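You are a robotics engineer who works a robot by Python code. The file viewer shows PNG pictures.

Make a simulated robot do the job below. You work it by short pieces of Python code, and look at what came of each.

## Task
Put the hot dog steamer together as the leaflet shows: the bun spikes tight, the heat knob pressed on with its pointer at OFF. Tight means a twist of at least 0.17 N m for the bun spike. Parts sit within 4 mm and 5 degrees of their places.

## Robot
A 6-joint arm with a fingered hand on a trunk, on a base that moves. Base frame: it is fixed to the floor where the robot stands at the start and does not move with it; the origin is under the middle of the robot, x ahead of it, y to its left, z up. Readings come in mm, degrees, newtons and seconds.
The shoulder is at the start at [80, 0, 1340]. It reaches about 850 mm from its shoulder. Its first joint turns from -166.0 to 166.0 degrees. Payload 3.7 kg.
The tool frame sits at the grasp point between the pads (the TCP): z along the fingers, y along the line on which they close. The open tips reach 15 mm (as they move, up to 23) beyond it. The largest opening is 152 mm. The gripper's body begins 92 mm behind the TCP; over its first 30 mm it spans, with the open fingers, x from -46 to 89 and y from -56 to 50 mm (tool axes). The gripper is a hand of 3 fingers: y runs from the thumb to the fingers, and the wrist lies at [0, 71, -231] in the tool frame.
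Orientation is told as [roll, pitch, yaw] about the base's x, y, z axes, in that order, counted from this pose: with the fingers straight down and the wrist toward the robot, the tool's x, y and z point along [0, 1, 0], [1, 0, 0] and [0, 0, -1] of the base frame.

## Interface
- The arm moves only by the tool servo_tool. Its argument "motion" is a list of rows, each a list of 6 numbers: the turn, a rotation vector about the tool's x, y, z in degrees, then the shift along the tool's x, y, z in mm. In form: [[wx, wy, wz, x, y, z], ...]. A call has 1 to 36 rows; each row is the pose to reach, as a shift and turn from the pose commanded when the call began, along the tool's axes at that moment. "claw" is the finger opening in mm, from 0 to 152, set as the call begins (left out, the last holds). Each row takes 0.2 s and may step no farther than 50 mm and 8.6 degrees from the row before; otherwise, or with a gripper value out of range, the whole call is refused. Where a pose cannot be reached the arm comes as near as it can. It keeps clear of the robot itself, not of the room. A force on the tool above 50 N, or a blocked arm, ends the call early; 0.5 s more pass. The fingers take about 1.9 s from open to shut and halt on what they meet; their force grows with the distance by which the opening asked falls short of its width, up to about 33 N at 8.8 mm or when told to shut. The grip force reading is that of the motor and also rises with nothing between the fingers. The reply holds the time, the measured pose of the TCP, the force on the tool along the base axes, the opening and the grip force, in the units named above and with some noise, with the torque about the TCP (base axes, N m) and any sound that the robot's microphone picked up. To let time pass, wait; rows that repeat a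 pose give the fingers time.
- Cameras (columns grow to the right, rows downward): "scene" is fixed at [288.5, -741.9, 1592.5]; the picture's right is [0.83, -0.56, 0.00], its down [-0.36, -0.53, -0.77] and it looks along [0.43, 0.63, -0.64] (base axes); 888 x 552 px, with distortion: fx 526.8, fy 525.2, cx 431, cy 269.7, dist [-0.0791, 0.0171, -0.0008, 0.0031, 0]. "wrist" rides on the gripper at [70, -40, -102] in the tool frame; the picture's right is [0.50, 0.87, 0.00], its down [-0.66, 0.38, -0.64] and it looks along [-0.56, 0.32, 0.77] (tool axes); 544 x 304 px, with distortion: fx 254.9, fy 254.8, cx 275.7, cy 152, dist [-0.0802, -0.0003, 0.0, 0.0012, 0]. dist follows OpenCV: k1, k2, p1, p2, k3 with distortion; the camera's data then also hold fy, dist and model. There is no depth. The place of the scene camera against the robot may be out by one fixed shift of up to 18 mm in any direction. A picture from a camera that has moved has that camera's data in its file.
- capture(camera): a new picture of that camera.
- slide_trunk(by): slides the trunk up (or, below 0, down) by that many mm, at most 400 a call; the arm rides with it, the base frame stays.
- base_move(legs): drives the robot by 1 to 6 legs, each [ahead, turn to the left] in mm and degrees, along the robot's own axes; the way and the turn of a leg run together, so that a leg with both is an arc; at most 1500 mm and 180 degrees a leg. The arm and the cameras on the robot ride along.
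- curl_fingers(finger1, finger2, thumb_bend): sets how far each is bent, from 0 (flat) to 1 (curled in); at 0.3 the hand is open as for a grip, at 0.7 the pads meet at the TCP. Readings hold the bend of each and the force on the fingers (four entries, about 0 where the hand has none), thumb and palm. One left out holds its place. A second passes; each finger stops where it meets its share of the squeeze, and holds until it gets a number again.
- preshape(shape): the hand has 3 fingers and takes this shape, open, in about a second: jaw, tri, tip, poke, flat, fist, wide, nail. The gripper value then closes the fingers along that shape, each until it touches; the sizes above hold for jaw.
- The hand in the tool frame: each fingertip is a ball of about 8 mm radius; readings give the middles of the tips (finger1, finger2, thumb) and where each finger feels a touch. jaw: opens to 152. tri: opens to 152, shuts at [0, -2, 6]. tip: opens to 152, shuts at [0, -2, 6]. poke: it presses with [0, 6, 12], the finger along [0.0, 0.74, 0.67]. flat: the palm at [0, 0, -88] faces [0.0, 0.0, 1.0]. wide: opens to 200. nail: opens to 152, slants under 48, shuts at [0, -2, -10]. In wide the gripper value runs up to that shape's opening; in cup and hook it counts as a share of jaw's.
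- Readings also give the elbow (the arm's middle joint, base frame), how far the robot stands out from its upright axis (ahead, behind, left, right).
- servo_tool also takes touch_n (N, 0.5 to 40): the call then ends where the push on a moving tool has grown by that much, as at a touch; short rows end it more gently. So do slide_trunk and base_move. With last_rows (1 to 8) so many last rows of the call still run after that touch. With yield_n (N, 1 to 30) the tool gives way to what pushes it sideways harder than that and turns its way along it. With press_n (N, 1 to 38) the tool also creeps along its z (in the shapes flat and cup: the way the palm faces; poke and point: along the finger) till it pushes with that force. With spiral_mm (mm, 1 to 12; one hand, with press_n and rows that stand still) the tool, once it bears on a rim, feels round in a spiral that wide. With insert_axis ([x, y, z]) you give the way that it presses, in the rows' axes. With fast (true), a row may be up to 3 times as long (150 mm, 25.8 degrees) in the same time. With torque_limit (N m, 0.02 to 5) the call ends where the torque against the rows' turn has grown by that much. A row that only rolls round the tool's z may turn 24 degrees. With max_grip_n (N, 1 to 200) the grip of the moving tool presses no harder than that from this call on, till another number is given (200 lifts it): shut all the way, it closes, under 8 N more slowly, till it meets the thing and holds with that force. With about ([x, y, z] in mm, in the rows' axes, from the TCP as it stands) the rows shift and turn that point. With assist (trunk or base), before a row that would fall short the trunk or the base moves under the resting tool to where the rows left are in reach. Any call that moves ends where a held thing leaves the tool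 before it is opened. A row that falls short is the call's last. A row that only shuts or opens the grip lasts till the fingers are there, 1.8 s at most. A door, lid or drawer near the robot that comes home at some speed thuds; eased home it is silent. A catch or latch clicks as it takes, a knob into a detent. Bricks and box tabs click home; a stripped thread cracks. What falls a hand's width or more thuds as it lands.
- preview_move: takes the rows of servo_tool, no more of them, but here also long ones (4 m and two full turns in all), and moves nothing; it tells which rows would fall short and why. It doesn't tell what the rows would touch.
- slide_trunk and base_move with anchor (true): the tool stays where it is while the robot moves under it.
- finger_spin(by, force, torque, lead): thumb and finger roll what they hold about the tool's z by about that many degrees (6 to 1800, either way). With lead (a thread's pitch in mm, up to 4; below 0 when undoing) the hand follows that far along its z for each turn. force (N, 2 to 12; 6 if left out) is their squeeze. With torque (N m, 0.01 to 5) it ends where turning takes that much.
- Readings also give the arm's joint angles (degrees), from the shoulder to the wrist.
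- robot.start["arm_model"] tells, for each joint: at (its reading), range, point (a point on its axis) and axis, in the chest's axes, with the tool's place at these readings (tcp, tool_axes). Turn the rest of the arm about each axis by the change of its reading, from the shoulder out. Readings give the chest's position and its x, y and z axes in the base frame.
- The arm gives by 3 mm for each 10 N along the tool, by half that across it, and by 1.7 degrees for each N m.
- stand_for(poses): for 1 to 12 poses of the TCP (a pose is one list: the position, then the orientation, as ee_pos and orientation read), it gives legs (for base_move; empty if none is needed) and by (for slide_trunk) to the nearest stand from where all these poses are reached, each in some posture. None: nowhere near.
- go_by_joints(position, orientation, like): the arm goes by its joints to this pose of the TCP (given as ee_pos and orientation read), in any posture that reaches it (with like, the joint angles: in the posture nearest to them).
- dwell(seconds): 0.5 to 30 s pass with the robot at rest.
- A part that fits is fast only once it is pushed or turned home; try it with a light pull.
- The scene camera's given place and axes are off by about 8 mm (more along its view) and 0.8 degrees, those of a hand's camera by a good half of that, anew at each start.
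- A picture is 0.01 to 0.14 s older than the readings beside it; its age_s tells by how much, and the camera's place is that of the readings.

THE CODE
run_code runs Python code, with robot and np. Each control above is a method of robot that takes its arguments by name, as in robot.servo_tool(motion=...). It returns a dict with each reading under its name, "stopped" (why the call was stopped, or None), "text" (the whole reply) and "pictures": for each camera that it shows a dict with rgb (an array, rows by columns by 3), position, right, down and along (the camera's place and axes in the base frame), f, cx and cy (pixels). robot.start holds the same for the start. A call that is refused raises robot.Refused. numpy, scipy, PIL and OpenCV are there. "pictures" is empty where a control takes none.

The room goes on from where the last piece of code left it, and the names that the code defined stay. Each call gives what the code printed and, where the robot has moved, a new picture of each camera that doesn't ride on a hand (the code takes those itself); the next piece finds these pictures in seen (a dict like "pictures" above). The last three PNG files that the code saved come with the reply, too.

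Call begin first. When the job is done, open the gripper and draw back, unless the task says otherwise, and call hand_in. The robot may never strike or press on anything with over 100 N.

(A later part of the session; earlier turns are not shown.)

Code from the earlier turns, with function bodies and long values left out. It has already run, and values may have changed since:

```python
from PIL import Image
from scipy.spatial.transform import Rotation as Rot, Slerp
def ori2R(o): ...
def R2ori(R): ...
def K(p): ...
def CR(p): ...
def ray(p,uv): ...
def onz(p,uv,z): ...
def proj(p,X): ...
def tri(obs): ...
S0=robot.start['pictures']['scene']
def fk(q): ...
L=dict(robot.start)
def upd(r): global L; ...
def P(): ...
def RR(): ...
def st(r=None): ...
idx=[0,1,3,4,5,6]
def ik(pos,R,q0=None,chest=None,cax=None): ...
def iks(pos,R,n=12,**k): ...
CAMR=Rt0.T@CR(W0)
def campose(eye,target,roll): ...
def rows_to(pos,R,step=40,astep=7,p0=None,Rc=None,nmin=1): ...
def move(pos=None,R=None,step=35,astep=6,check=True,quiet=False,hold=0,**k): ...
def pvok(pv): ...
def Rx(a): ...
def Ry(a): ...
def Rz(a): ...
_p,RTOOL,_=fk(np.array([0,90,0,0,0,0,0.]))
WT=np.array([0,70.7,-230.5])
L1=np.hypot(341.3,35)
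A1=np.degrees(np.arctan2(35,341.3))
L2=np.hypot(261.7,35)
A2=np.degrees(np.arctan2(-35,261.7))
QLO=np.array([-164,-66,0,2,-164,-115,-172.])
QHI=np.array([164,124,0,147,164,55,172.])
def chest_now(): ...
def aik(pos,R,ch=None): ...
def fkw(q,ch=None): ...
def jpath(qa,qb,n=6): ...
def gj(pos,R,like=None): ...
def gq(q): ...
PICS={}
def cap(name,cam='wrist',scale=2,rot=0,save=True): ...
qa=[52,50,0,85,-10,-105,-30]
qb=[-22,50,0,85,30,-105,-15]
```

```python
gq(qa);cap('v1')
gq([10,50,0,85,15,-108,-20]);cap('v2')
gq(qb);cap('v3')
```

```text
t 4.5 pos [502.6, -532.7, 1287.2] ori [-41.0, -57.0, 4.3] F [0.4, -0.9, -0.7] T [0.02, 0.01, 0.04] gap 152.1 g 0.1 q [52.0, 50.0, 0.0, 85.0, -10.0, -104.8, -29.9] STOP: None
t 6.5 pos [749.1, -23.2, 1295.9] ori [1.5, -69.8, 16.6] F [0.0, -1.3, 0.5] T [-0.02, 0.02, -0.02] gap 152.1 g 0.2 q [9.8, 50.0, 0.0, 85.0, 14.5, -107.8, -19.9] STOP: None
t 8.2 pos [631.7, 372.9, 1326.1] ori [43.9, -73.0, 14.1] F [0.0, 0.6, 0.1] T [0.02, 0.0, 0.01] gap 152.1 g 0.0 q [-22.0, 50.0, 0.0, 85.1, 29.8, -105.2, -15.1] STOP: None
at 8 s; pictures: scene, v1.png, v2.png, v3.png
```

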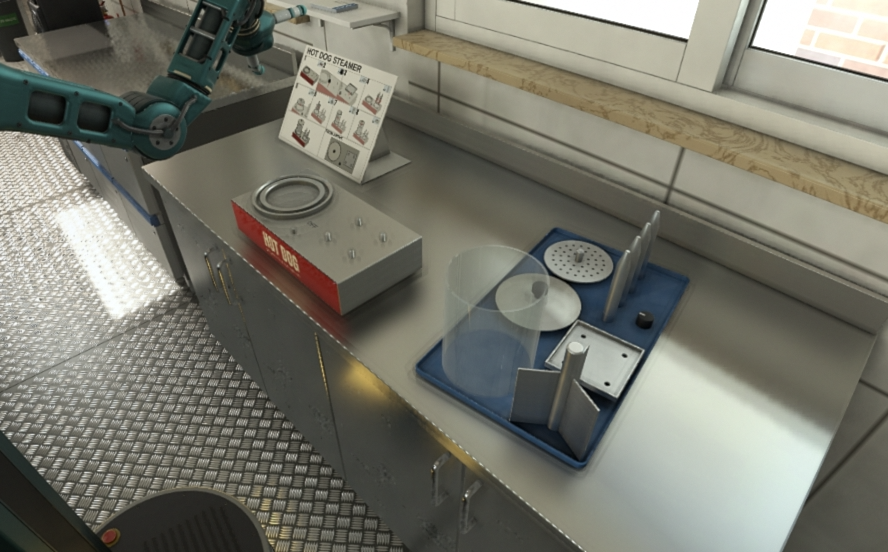

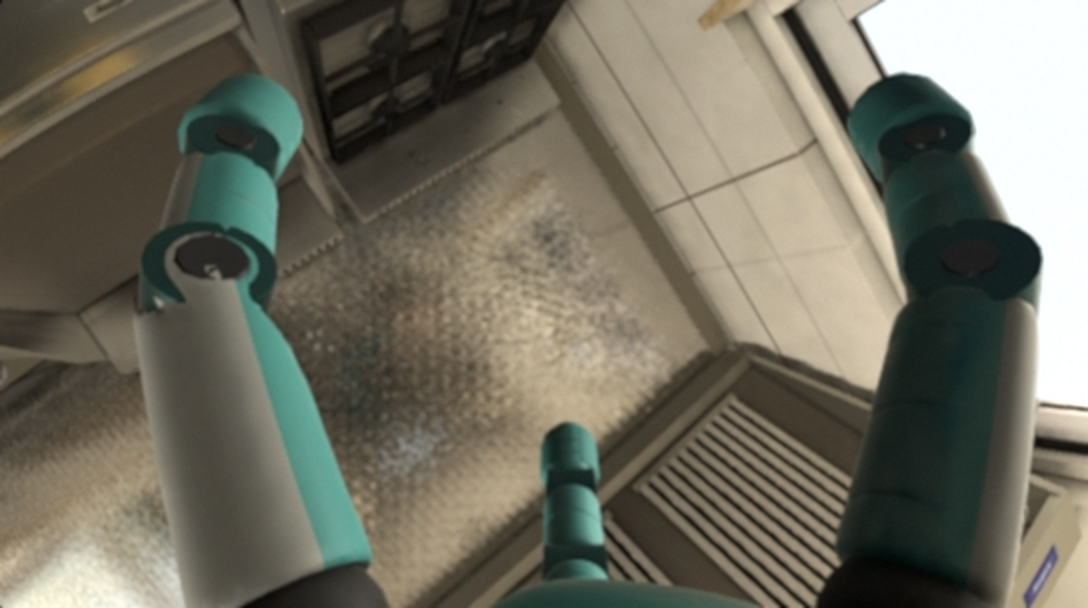

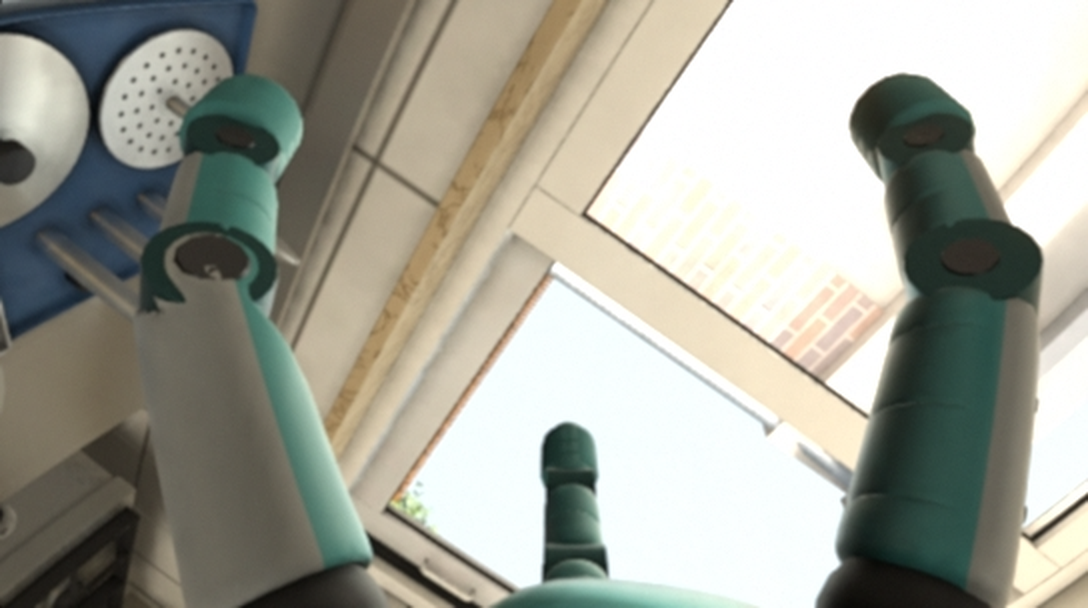

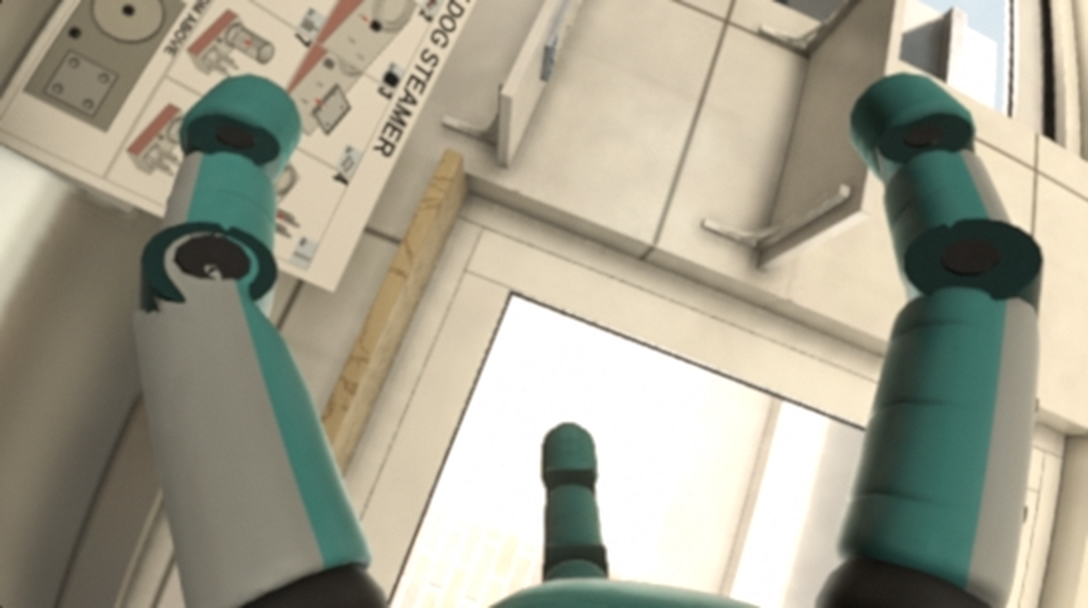

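```python
def u2(u,v,s=2): return np.array([(u+.5)/s-.5,(v+.5)/s-.5])
print('leaf TR',tri([(S0,(397,76)),(PICS['v3'],u2(333,291))]))
print('leaf diagram knob',tri([(S0,(339.3,163.5)),(PICS['v3'],u2(75,33))]))
print('leaf diagram lidknob',tri([(S0,(333.6,150.8)),(PICS['v3'],u2(130,9))]))
print('tray FL',tri([(S0,(555,228)),(PICS['v2'],u2(255,2))]))
print('lid knob',tri([(S0,(539.5,289)),(PICS['v2'],u2(12,162))]))
print('spike base',tri([(S0,(608,320)),(PICS['v2'],u2(43,238))]))
```

```text
leaf TR (array([ 988.7,  440.2, 1123. ]), [7.1, 9.8])
leaf diagram knob (array([845.8, 531.2, 862.8]), [5.3, 10.1])
leaf diagram lidknob (array([851.9, 576.7, 883.3]), [5.3, 10.2])
tray FL (array([1125. ,  -55.6,  867. ]), [5.8, 7.6])
lid knob (array([ 907.1, -227.2,  903.3]), [5.8, 8.4])
spike base (array([ 991.5, -339.6,  860.9]), [5.2, 6.1])
at 8 s; pictures: none, as the robot has not moved
```

```python
LC=np.array([871,620,987.]);LN=np.array([-.85,-.18,.5]);LN/=np.linalg.norm(LN)
LR=np.array([.205,-.979,0]);LU=np.cross(LN,LR);print(LU*100)
for d in (340,280):
  for roll in range(180,390,15):
    p,R=campose(LC+LN*d,LC,roll)
    print(d,roll,p,[(dz,np.round(aik(p,R,(0,0,dz,0))[0][0])) for dz in (1474,1374,1274,1174)],aik(p,R,(0,0,1274,0))[0][1])
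```

```text
[48.8 10.2 86.7]
340 180 [ 691.   581.5 1088.2] [(1474, np.float64(-298.0)), (1374, np.float64(-285.0)), (1274, np.float64(-284.0)), (1174, np.float64(-295.0))] [0. 0. 0. 0. 0. 0. 0.]
340 195 [ 690.8  582.5 1088.3] [(1474, np.float64(-273.0)), (1374, np.float64(-262.0)), (1274, np.float64(-262.0)), (1174, np.float64(-274.0))] [0. 0. 0. 0. 0. 0. 0.]
340 210 [ 690.7  583.6 1088.5] [(1474, np.float64(-248.0)), (1374, np.float64(-235.0)), (1274, np.float64(-235.0)), (1174, np.float64(-247.0))] [0. 0. 0. 0. 0. 0. 0.]
340 225 [ 690.8  584.5 1089. ] [(1474, np.float64(-222.0)), (1374, np.float64(-207.0)), (1274, np.float64(-205.0)), (1174, np.float64(-217.0))] [0. 0. 0. 0. 0. 0. 0.]
340 240 [ 691.   585.3 1089.7] [(1474, np.float64(-198.0)), (1374, np.float64(-180.0)), (1274, np.float64(-175.0)), (1174, np.float64(-184.0))] [0. 0. 0. 0. 0. 0. 0.]
340 255 [ 691.4  585.9 1090.5] [(1474, np.float64(-178.0)), (1374, np.float64(-155.0)), (1274, np.float64(-145.0)), (1174, np.float64(-150.0))] [0. 0. 0. 0. 0. 0. 0.]
340 270 [ 691.9  586.2 1091.4] [(1474, np.float64(-163.0)), (1374, np.float64(-134.0)), (1274, np.float64(-119.0)), (1174, np.float64(-119.0))] [0. 0. 0. 0. 0. 0. 0.]
340 285 [ 692.4  586.3 1092.4] [(1474, np.float64(-155.0)), (1374, np.float64(-120.0)), (1274, np.float64(-99.0)), (1174, np.float64(-92.0))] [0. 0. 0. 0. 0. 0. 0.]
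340 300 [ 692.9  586.1 1093.2] [(1474, np.float64(-155.0)), (1374, np.float64(-114.0)), (1274, np.float64(-86.0)), (1174, np.float64(-72.0))] [0. 0. 0. 0. 0. 0. 0.]
340 315 [ 693.5  585.7 1094. ] [(1474, np.float64(-162.0)), (1374, np.float64(-116.0)), (1274, np.float64(-82.0)), (1174, np.float64(-62.0))] [0. 0. 0. 0. 0. 0. 0.]
340 330 [ 694.   585.  1094.7] [(1474, np.float64(-177.0)), (1374, np.float64(-126.0)), (1274, np.float64(-87.0)), (1174, np.float64(-62.0))] [0. 0. 0. 0. 0. 0. 0.]
340 345 [ 694.5  584.1 1095.1] [(1474, np.float64(-197.0)), (1374, np.float64(-143.0)), (1274, np.float64(-101.0)), (1174, np.float64(-73.0))] [0. 0. 0. 0. 0. 0. 0.]
340 360 [ 694.8  583.1 1095.3] [(1474, np.float64(-220.0)), (1374, np.float64(-166.0)), (1274, np.float64(-123.0)), (1174, np.float64(-92.0))] [0. 0. 0. 0. 0. 0. 0.]
340 375 [ 695.   582.  1095.3] [(1474, np.float64(-246.0)), (1374, np.float64(-193.0)), (1274, np.float64(-150.0)), (1174, np.float64(-119.0))] [0. 0. 0. 0. 0. 0. 0.]
280 180 [ 741.9  592.2 1058.3] [(1474, np.float64(-345.0)), (1374, np.float64(-329.0)), (1274, np.float64(-325.0)), (1174, np.float64(-332.0))] [0. 0. 0. 0. 0. 0. 0.]
280 195 [ 741.7  593.3 1058.3] [(1474, np.float64(-322.0)), (1374, np.float64(-307.0)), (1274, np.float64(-304.0)), (1174, np.float64(-312.0))] [0. 0. 0. 0. 0. 0. 0.]
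280 210 [ 741.6  594.3 1058.6] [(1474, np.float64(-298.0)), (1374, np.float64(-282.0)), (1274, np.float64(-279.0)), (1174, np.float64(-287.0))] [0. 0. 0. 0. 0. 0. 0.]
280 225 [ 741.7  595.3 1059.1] [(1474, np.float64(-273.0)), (1374, np.float64(-256.0)), (1274, np.float64(-251.0)), (1174, np.float64(-258.0))] [0. 0. 0. 0. 0. 0. 0.]
280 240 [ 741.9  596.1 1059.8] [(1474, np.float64(-251.0)), (1374, np.float64(-230.0)), (1274, np.float64(-222.0)), (1174, np.float64(-226.0))] [0. 0. 0. 0. 0. 0. 0.]
280 255 [ 742.3  596.7 1060.6] [(1474, np.float64(-232.0)), (1374, np.float64(-207.0)), (1274, np.float64(-194.0)), (1174, np.float64(-195.0))] [0. 0. 0. 0. 0. 0. 0.]
280 270 [ 742.7  597.  1061.5] [(1474, np.float64(-219.0)), (1374, np.float64(-188.0)), (1274, np.float64(-170.0)), (1174, np.float64(-165.0))] [0. 0. 0. 0. 0. 0. 0.]
280 285 [ 743.3  597.1 1062.4] [(1474, np.float64(-211.0)), (1374, np.float64(-175.0)), (1274, np.float64(-151.0)), (1174, np.float64(-140.0))] [0. 0. 0. 0. 0. 0. 0.]
280 300 [ 743.8  596.9 1063.3] [(1474, np.float64(-211.0)), (1374, np.float64(-169.0)), (1274, np.float64(-139.0)), (1174, np.float64(-122.0))] [0. 0. 0. 0. 0. 0. 0.]
280 315 [ 744.4  596.4 1064.1] [(1474, np.float64(-218.0)), (1374, np.float64(-171.0)), (1274, np.float64(-135.0)), (1174, np.float64(-112.0))] [0. 0. 0. 0. 0. 0. 0.]
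280 330 [ 744.9  595.7 1064.7] [(1474, np.float64(-231.0)), (1374, np.float64(-180.0)), (1274, np.float64(-140.0)), (1174, np.float64(-113.0))] [0. 0. 0. 0. 0. 0. 0.]
280 345 [ 745.3  594.9 1065.2] [(1474, np.float64(-250.0)), (1374, np.float64(-196.0)), (1274, np.float64(-153.0)), (1174, np.float64(-122.0))] [0. 0. 0. 0. 0. 0. 0.]
280 360 [ 745.7  593.9 1065.4] [(1474, np.float64(-272.0)), (1374, np.float64(-218.0)), (1274, np.float64(-173.0)), (1174, np.float64(-140.0))] [0. 0. 0. 0. 0. 0. 0.]
280 375 [ 745.9  592.8 1065.4] [(1474, np.float64(-296.0)), (1374, np.float64(-242.0)), (1274, np.float64(-198.0)), (1174, np.float64(-165.0))] [0. 0. 0. 0. 0. 0. 0.]
at 8 s; pictures: none, as the robot has not moved
```

```python
print(L['stands out'])
gq([50,45,0,95,30,-105,-15])
upd(robot.base_move(legs=[[0,80],[330,0]]));st();print(L['text'])
for d in (340,280):
  for roll in range(210,360,15):
    p,R=campose(LC+LN*d,LC,roll);c=chest_now()
    print(d,roll,p,[(dz,float(np.round(aik(p,R,(c[0],c[1],dz,c[3]))[0][0]))) for dz in (1474,1374,1274,1174)],aik(p,R,(c[0],c[1],1374,c[3]))[0][1])
```

```text
[720.0, 268.0, 433.0, 304.0]
t 11.2 pos [593.0, -392.9, 1334.0] ori [47.9, -78.0, -61.5] F [0.4, -0.6, -0.4] T [0.0, -0.05, -0.01] gap 152.1 g 0.1 q [50.0, 45.1, 0.0, 94.7, 30.0, -104.9, -15.2] STOP: None
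t 17.0 pos [543.4, 840.3, 1335.8] ori [48.5, -77.9, 18.0] F [-0.5, -0.6, -0.1] T [-0.02, 0.0, -0.02] gap 152.1 g 0.1 q [50.1, 45.1, 0.0, 94.8, 30.0, -104.9, -15.2] STOP: None
t: 17.0
ee_pos: [543.4, 840.3, 1335.8]
orientation: [48.5, -77.9, 18.0]
wrist_force: [-0.5, -0.6, -0.1]
wrist_torque: [-0.02, 0.0, -0.02]
finger_gap: 152.1
grasp_force: 0.1
shape: jaw
bend: [0.3, 0.3, 0.3]
finger forces: [0.0, 0.0, 0.0, 0.0, 0.1, 0.0]
fingertips: [[73.2, 42.0, 5.2], [-72.4, 42.1, 6.2], [-0.8, -84.0, 5.1]]
joint angles: [50.1, 45.1, 0.0, 94.8, 30.0, -104.9, -15.2]
elbow: [300.1, 538.5, 1257.2]
trunk travel left (down, up): [-835.0, 5.0]
robot x, y, heading: [54.9, 326.0, 80.3]
stands out: [627.0, 268.0, 304.0, 484.0]
chest position: [55.8, 323.3, 1474.4]
chest axes: [[0.1702, 0.9854, 0.0024], [-0.9854, 0.1702, 0.0001], [-0.0003, -0.0024, 1.0]]
340 210 [ 690.7  583.6 1088.5] [(1474, -65.0), (1374, 10.0), (1274, 3.0), (1174, -65.0)] [  67.    76.     0.    21.2   -6.3 -104.8  -40. ]
340 225 [ 690.8  584.5 1089. ] [(1474, -62.0), (1374, 6.0), (1274, -5.0), (1174, -55.0)] [  71.3   70.6    0.    30.8    7.6 -109.   -34.5]
340 240 [ 691.   585.3 1089.7] [(1474, -59.0), (1374, 5.0), (1274, -7.0), (1174, -8.0)] [  75.2   65.3    0.    37.7   21.9 -110.2  -27.4]
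340 255 [ 691.4  585.9 1090.5] [(1474, -57.0), (1374, 6.0), (1274, -5.0), (1174, -11.0)] [  78.6   59.6    0.    43.6   36.  -108.7  -19.8]
340 270 [ 691.9  586.2 1091.4] [(1474, -56.0), (1374, 10.0), (1274, 0.0), (1174, -5.0)] [  81.1   53.5    0.    48.7   49.4 -104.8  -12.8]
340 285 [ 692.4  586.3 1092.4] [(1474, -56.0), (1374, 16.0), (1274, 9.0), (1174, 4.0)] [ 82.7  47.3   0.   53.   61.8 -98.6  -7.1]
340 300 [ 692.9  586.1 1093.2] [(1474, -57.0), (1374, 25.0), (1274, 19.0), (1174, 16.0)] [ 83.1  41.1   0.   56.4  73.4 -90.5  -3.2]
340 315 [ 693.5  585.7 1094. ] [(1474, -59.0), (1374, 34.0), (1274, 32.0), (1174, 29.0)] [ 82.1  35.3   0.   59.   85.  -81.   -1.4]
340 330 [ 694.   585.  1094.7] [(1474, -61.0), (1374, 45.0), (1274, 46.0), (1174, 45.0)] [ 79.6  30.2   0.   60.6  97.4 -70.4  -2.2]
340 345 [ 694.5  584.1 1095.1] [(1474, -64.0), (1374, 52.0), (1274, 61.0), (1174, 52.0)] [ 75.5  26.3   0.   61.3 112.3 -59.7  -6.5]
280 210 [ 741.6  594.3 1058.6] [(1474, -123.0), (1374, -103.0), (1274, -99.0), (1174, -109.0)] [0. 0. 0. 0. 0. 0. 0.]
280 225 [ 741.7  595.3 1059.1] [(1474, -120.0), (1374, -98.0), (1274, -92.0), (1174, -100.0)] [0. 0. 0. 0. 0. 0. 0.]
280 240 [ 741.9  596.1 1059.8] [(1474, -118.0), (1374, -92.0), (1274, -82.0), (1174, -88.0)] [0. 0. 0. 0. 0. 0. 0.]
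280 255 [ 742.3  596.7 1060.6] [(1474, -116.0), (1374, -86.0), (1274, -71.0), (1174, -71.0)] [0. 0. 0. 0. 0. 0. 0.]
280 270 [ 742.7  597.  1061.5] [(1474, -115.0), (1374, -79.0), (1274, -58.0), (1174, -52.0)] [0. 0. 0. 0. 0. 0. 0.]
280 285 [ 743.3  597.1 1062.4] [(1474, -115.0), (1374, -73.0), (1274, 20.0), (1174, 12.0)] [0. 0. 0. 0. 0. 0. 0.]
280 300 [ 743.8  596.9 1063.3] [(1474, -115.0), (1374, -67.0), (1274, 26.0), (1174, 21.0)] [0. 0. 0. 0. 0. 0. 0.]
280 315 [ 744.4  596.4 1064.1] [(1474, -117.0), (1374, -62.0), (1274, 35.0), (1174, 33.0)] [0. 0. 0. 0. 0. 0. 0.]
280 330 [ 744.9  595.7 1064.7] [(1474, -119.0), (1374, -59.0), (1274, 46.0), (1174, 47.0)] [0. 0. 0. 0. 0. 0. 0.]
280 345 [ 745.3  594.9 1065.2] [(1474, -122.0), (1374, -58.0), (1274, 56.0), (1174, 62.0)] [0. 0. 0. 0. 0. 0. 0.]
at 17 s; pictures: scene
```

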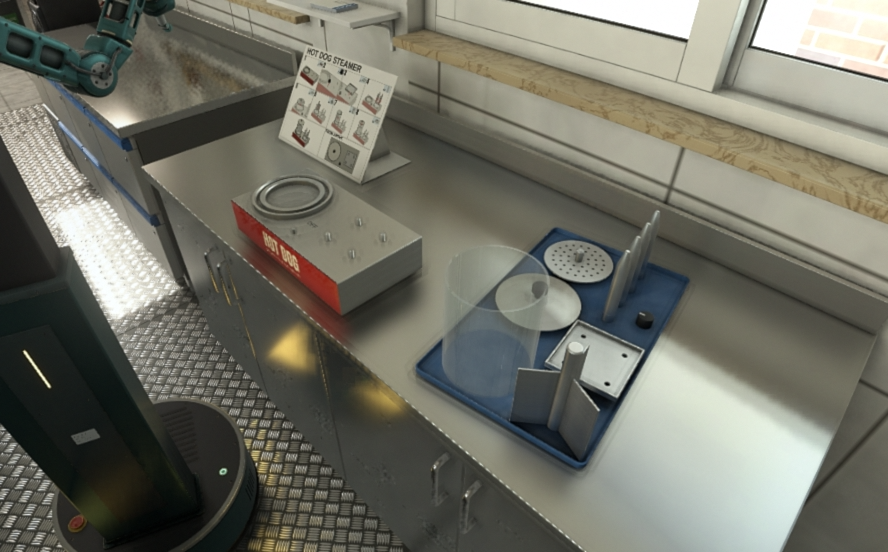

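```python
p,R=campose(LC+LN*400+[0,0,40],LC,300)
c=chest_now();q=aik(p,R,(c[0],c[1],1320,c[3]))[0];print(q)
qq=q[1];
jpath(L['joint angles'],qq)
gq(qq);upd(robot.slide_trunk(by=-154));st()
p,R=campose(LC+LN*340,LC,300)
move(p,R);cap('l1',scale=3,rot=60)
```

```text
(np.float64(12.812683934262054), array([  84.8,   38.2,    0. ,   91.1,   76.9, -102.2,   31.5]))
  tcp [ 543.7  839.3 1334.7] wrist [ 468.8  633.8 1436.1] elbow [ 299.7  535.8 1258.4] z [0.39, 0.91, -0.14]
  tcp [ 570.8  799.6 1330. ] wrist [ 491.   592.8 1424.7] elbow [ 308.   510.1 1253.1] z [0.45, 0.88, -0.12]
  tcp [ 593.9  757.2 1325.1] wrist [ 508.7  549.6 1413.2] elbow [ 313.5  484.1 1247.9] z [0.52, 0.85, -0.12]
  tcp [ 612.4  712.7 1320.3] wrist [ 521.7  504.7 1401.7] elbow [ 316.   458.1 1242.8] z [0.57, 0.81, -0.12]
  tcp [ 625.8  666.9 1315.7] wrist [ 529.9  458.6 1390.2] elbow [ 315.7  432.4 1237.8] z [0.62, 0.77, -0.13]
  tcp [ 633.8  620.5 1311.6] wrist [ 533.   411.9 1378.5] elbow [ 312.8  407.3 1232.9] z [0.66, 0.74, -0.15]
  tcp [ 636.5  574.2 1308.6] wrist [ 531.2  365.2 1366.9] elbow [ 307.2  383.2 1228.1] z [0.68, 0.71, -0.17]
t 18.8 pos [635.8, 573.9, 1307.6] ori [79.8, -15.7, -40.6] F [0.2, 1.0, 0.2] T [-0.02, 0.03, 0.05] gap 152.1 g 0.1 q [85.3, 38.4, 0.0, 90.9, 77.3, -102.7, 31.6] STOP: None
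t 21.1 pos [636.4, 574.5, 1155.2] ori [79.8, -15.9, -40.6] F [0.0, 0.0, -0.6] T [0.01, 0.0, 0.02] gap 152.1 g 0.1 q [85.1, 38.4, 0.0, 91.1, 77.2, -102.7, 31.6] STOP: None
t 22.2 pos [694.8, 584.7, 1092.9] ori [84.0, -18.6, -42.4] F [-0.2, -0.7, 0.4] T [-0.01, 0.0, -0.02] gap 152.1 g 0.0 q [83.5, 42.0, 0.0, 66.1, 74.0, -93.6, 6.8] STOP: None
    ["joints allow a turn about the tool's z of: [150.0, -180.0]"]
at 22 s; pictures: scene, l1.png
```

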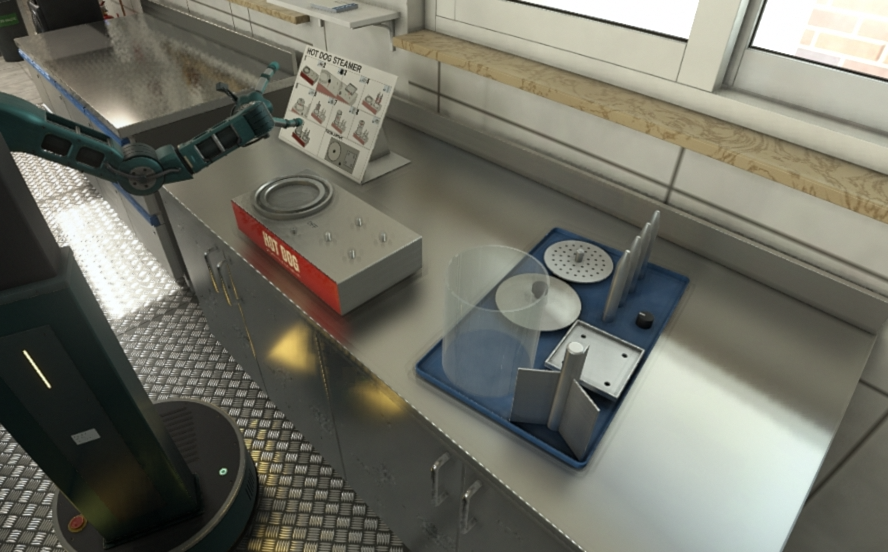

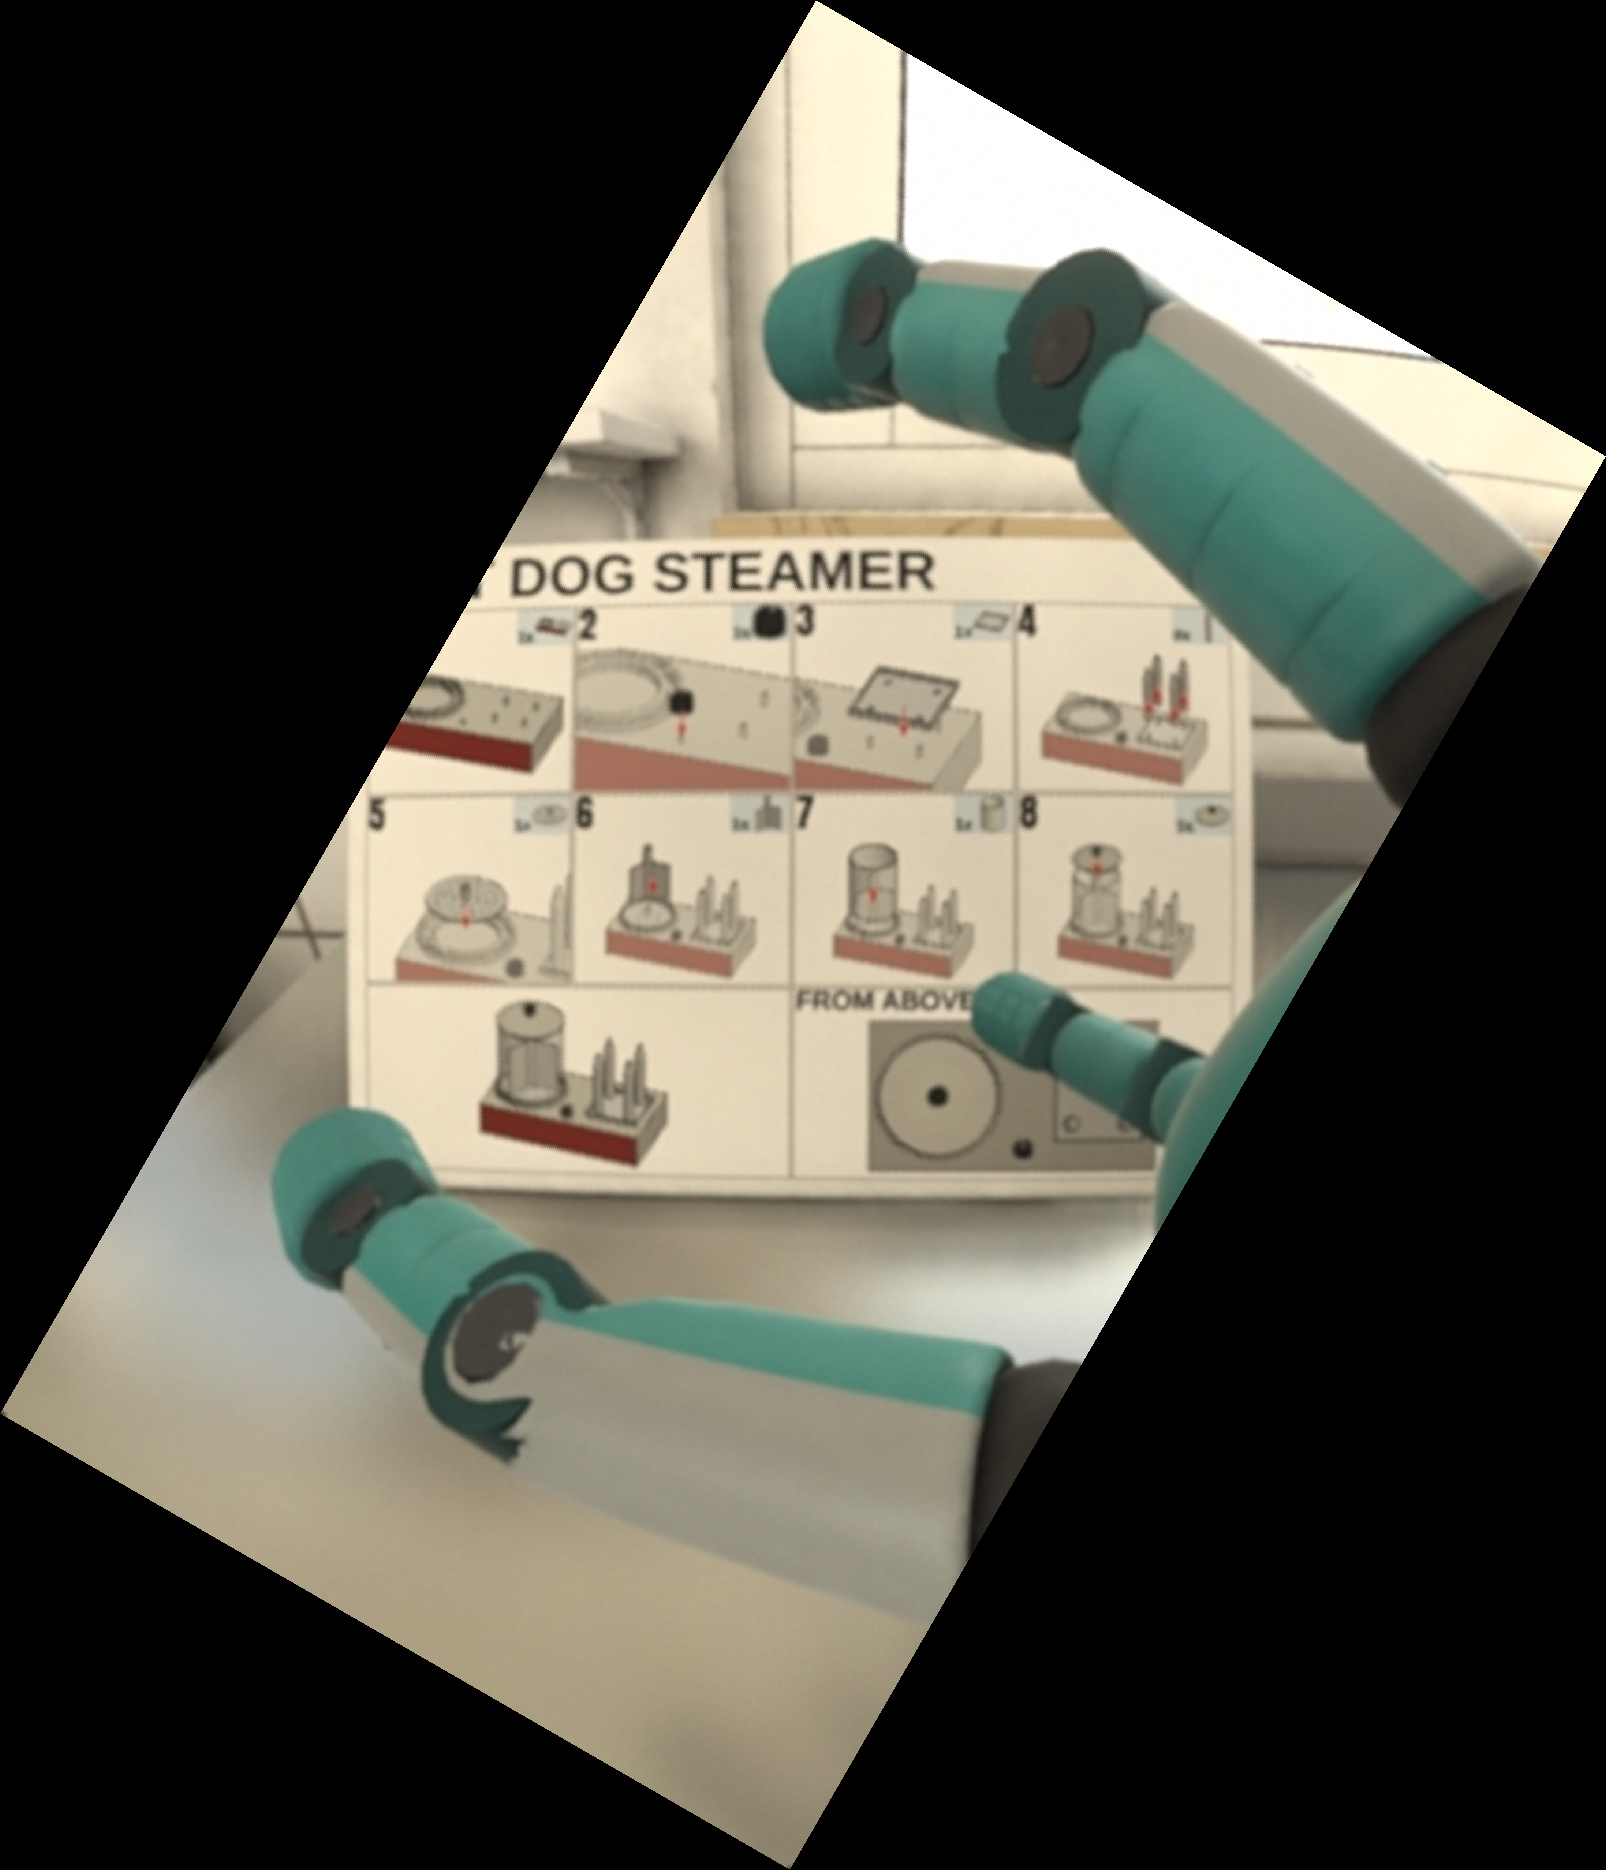

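```python
def handpts(p,R,shape='open'):
    pts=np.array([[81,50,14],[-81,50,14],[0,-93,14],[89,-56,-92],[89,50,-92],[-46,-56,-92],[-46,50,-92],[90,-55,-125],[0,71,-231]])
    return p+pts@R.T
c=chest_now()
for nm,a,b in (('UR',90,50),('BR',90,-90),('UL',-70,50),('BL',-70,-80)):
  for roll in (270,300,330,350):
    T=LC+LR*a+LU*b
    n=LN+[0,0,.15 if b>0 else .4];n/=np.linalg.norm(n)
    p,R=campose(T+n*235,T,roll);h=handpts(p,R)
    print(nm,roll,p,[(dz,float(np.round(aik(p,R,(c[0],c[1],dz,c[3]))[0][0]))) for dz in (1320,1250,1180)],'minz',h[:,2].min().round(),'clear',((h-LC)@LN).min().round())
```

```text
UR 270 [ 830.5  523.5 1093. ] [(1320, -164.0), (1250, -159.0), (1180, -161.0)] minz 1040.0 clear 33.0
UR 300 [ 831.8  523.4 1094.7] [(1320, -127.0), (1250, -114.0), (1180, -108.0)] minz 1028.0 clear 36.0
UR 330 [ 833.1  522.3 1096. ] [(1320, -89.0), (1250, -67.0), (1180, -53.0)] minz 1010.0 clear 39.0
UR 350 [ 833.7  521.1 1096.5] [(1320, -68.0), (1250, 31.0), (1180, 46.0)] minz 1003.0 clear 40.0
BR 270 [773.  511.5 984.3] [(1320, -150.0), (1250, -135.0), (1180, -127.0)] minz 934.0 clear 31.0
BR 300 [774.6 511.5 985.8] [(1320, -112.0), (1250, -89.0), (1180, -74.0)] minz 913.0 clear 40.0
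BR 330 [776.  510.4 986.9] [(1320, -73.0), (1250, 30.0), (1180, 37.0)] minz 898.0 clear 46.0
BR 350 [776.7 509.2 987.3] [(1320, -51.0), (1250, 51.0), (1180, 58.0)] minz 892.0 clear 48.0
UL 270 [ 797.7  680.2 1093. ] [(1320, -134.0), (1250, -128.0), (1180, -130.0)] minz 1040.0 clear 32.0
UL 300 [ 799.   680.1 1094.7] [(1320, -93.0), (1250, -79.0), (1180, -73.0)] minz 1028.0 clear 36.0
UL 330 [ 800.3  679.  1096. ] [(1320, -63.0), (1250, 32.0), (1180, 44.0)] minz 1010.0 clear 39.0
UL 350 [ 800.9  677.8 1096.5] [(1320, -54.0), (1250, 43.0), (1180, 54.0)] minz 1003.0 clear 40.0
BL 270 [745.1 669.2 993. ] [(1320, -121.0), (1250, -106.0), (1180, -99.0)] minz 943.0 clear 31.0
BL 300 [746.7 669.2 994.4] [(1320, -78.0), (1250, -56.0), (1180, 26.0)] minz 922.0 clear 39.0
BL 330 [748.1 668.1 995.6] [(1320, 24.0), (1250, 51.0), (1180, 52.0)] minz 906.0 clear 46.0
BL 350 [748.8 666.9 996. ] [(1320, 36.0), (1250, 58.0), (1180, 70.0)] minz 901.0 clear 48.0
at 22 s; pictures: none, as the robot has not moved
```

```python
upd(robot.slide_trunk(by=-80));st()
def lview(nm,a,b,d,roll,tilt=(0,0)):
    T=LC+LR*a+LU*b
    n=LN+np.array([0,0,tilt[0]])+LR*tilt[1];n/=np.linalg.norm(n)
    p,R=campose(T+n*d,T,roll);h=handpts(p,R)
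    m=aik(p,R)[0]
    print(nm,m,'minz',h[:,2].min().round(),'clear',((h-LC)@LN).min().round())
    if m[0]<3 or h[:,2].min()<900 or ((h-LC)@LN).min()<55: print('skip');return
    move(p,R,quiet=True);upd(robot.dwell(seconds=.5));cap(nm,scale=3,rot=360-roll)
lview('l2',-70,40,265,345,(.15,0))
lview('l3',80,40,265,350,(.15,0))
lview('l4',80,-90,265,345,(.4,0))
for k,p in PICS.items(): print(k,p['R'].T@(p['position']-p['tcp']),Rot.from_matrix(CAMR.T@p['R'].T@CR(p)).as_rotvec(degrees=True).round(2).tolist())
```

```text
t 23.7 pos [694.4, 585.5, 1013.4] ori [83.9, -18.6, -42.4] F [-0.9, 0.7, -0.5] T [0.01, -0.01, 0.02] gap 152.1 g 0.1 q [83.5, 42.1, 0.0, 66.2, 73.9, -93.6, 7.2] STOP: None
l2 (np.float64(60.76774071370617), array([ 67. ,  45.5,   0. ,  62.8,  91. , -45.5,  25.2])) minz 1014.0 clear 69.0
l3 (np.float64(55.53811847561193), array([ 81.7,  47.3,   0. ,  57.5,  99.8, -55.9,  22.7])) minz 1013.0 clear 70.0
l4 (np.float64(52.42058595815058), array([ 84.5,  36.6,   0. ,  66.6,  91.3, -62.6,  30.8])) minz 915.0 clear 77.0
v1 [  69.2  -39.4 -103. ] [0.12, 0.01, 0.03]
v2 [  68.7  -40.3 -103.3] [0.1, 0.05, 0.17]
v3 [  70.7  -38.7 -100.8] [0.16, 0.08, 0.16]
l1 [  70.6  -42.5 -104.7] [0.17, -0.11, 0.04]
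l2 [  69.2  -39.7 -104.4] [0.09, -0.08, 0.18]
l3 [  70.3  -39.9 -102.4] [0.04, -0.07, 0.23]
l4 [  71.9  -39.  -104.8] [-0.09, -0.07, 0.1]
at 30 s; hardest press of base, trunk or arm so far: 44 N; pictures: scene, l2.png, l3.png, l4.png
```

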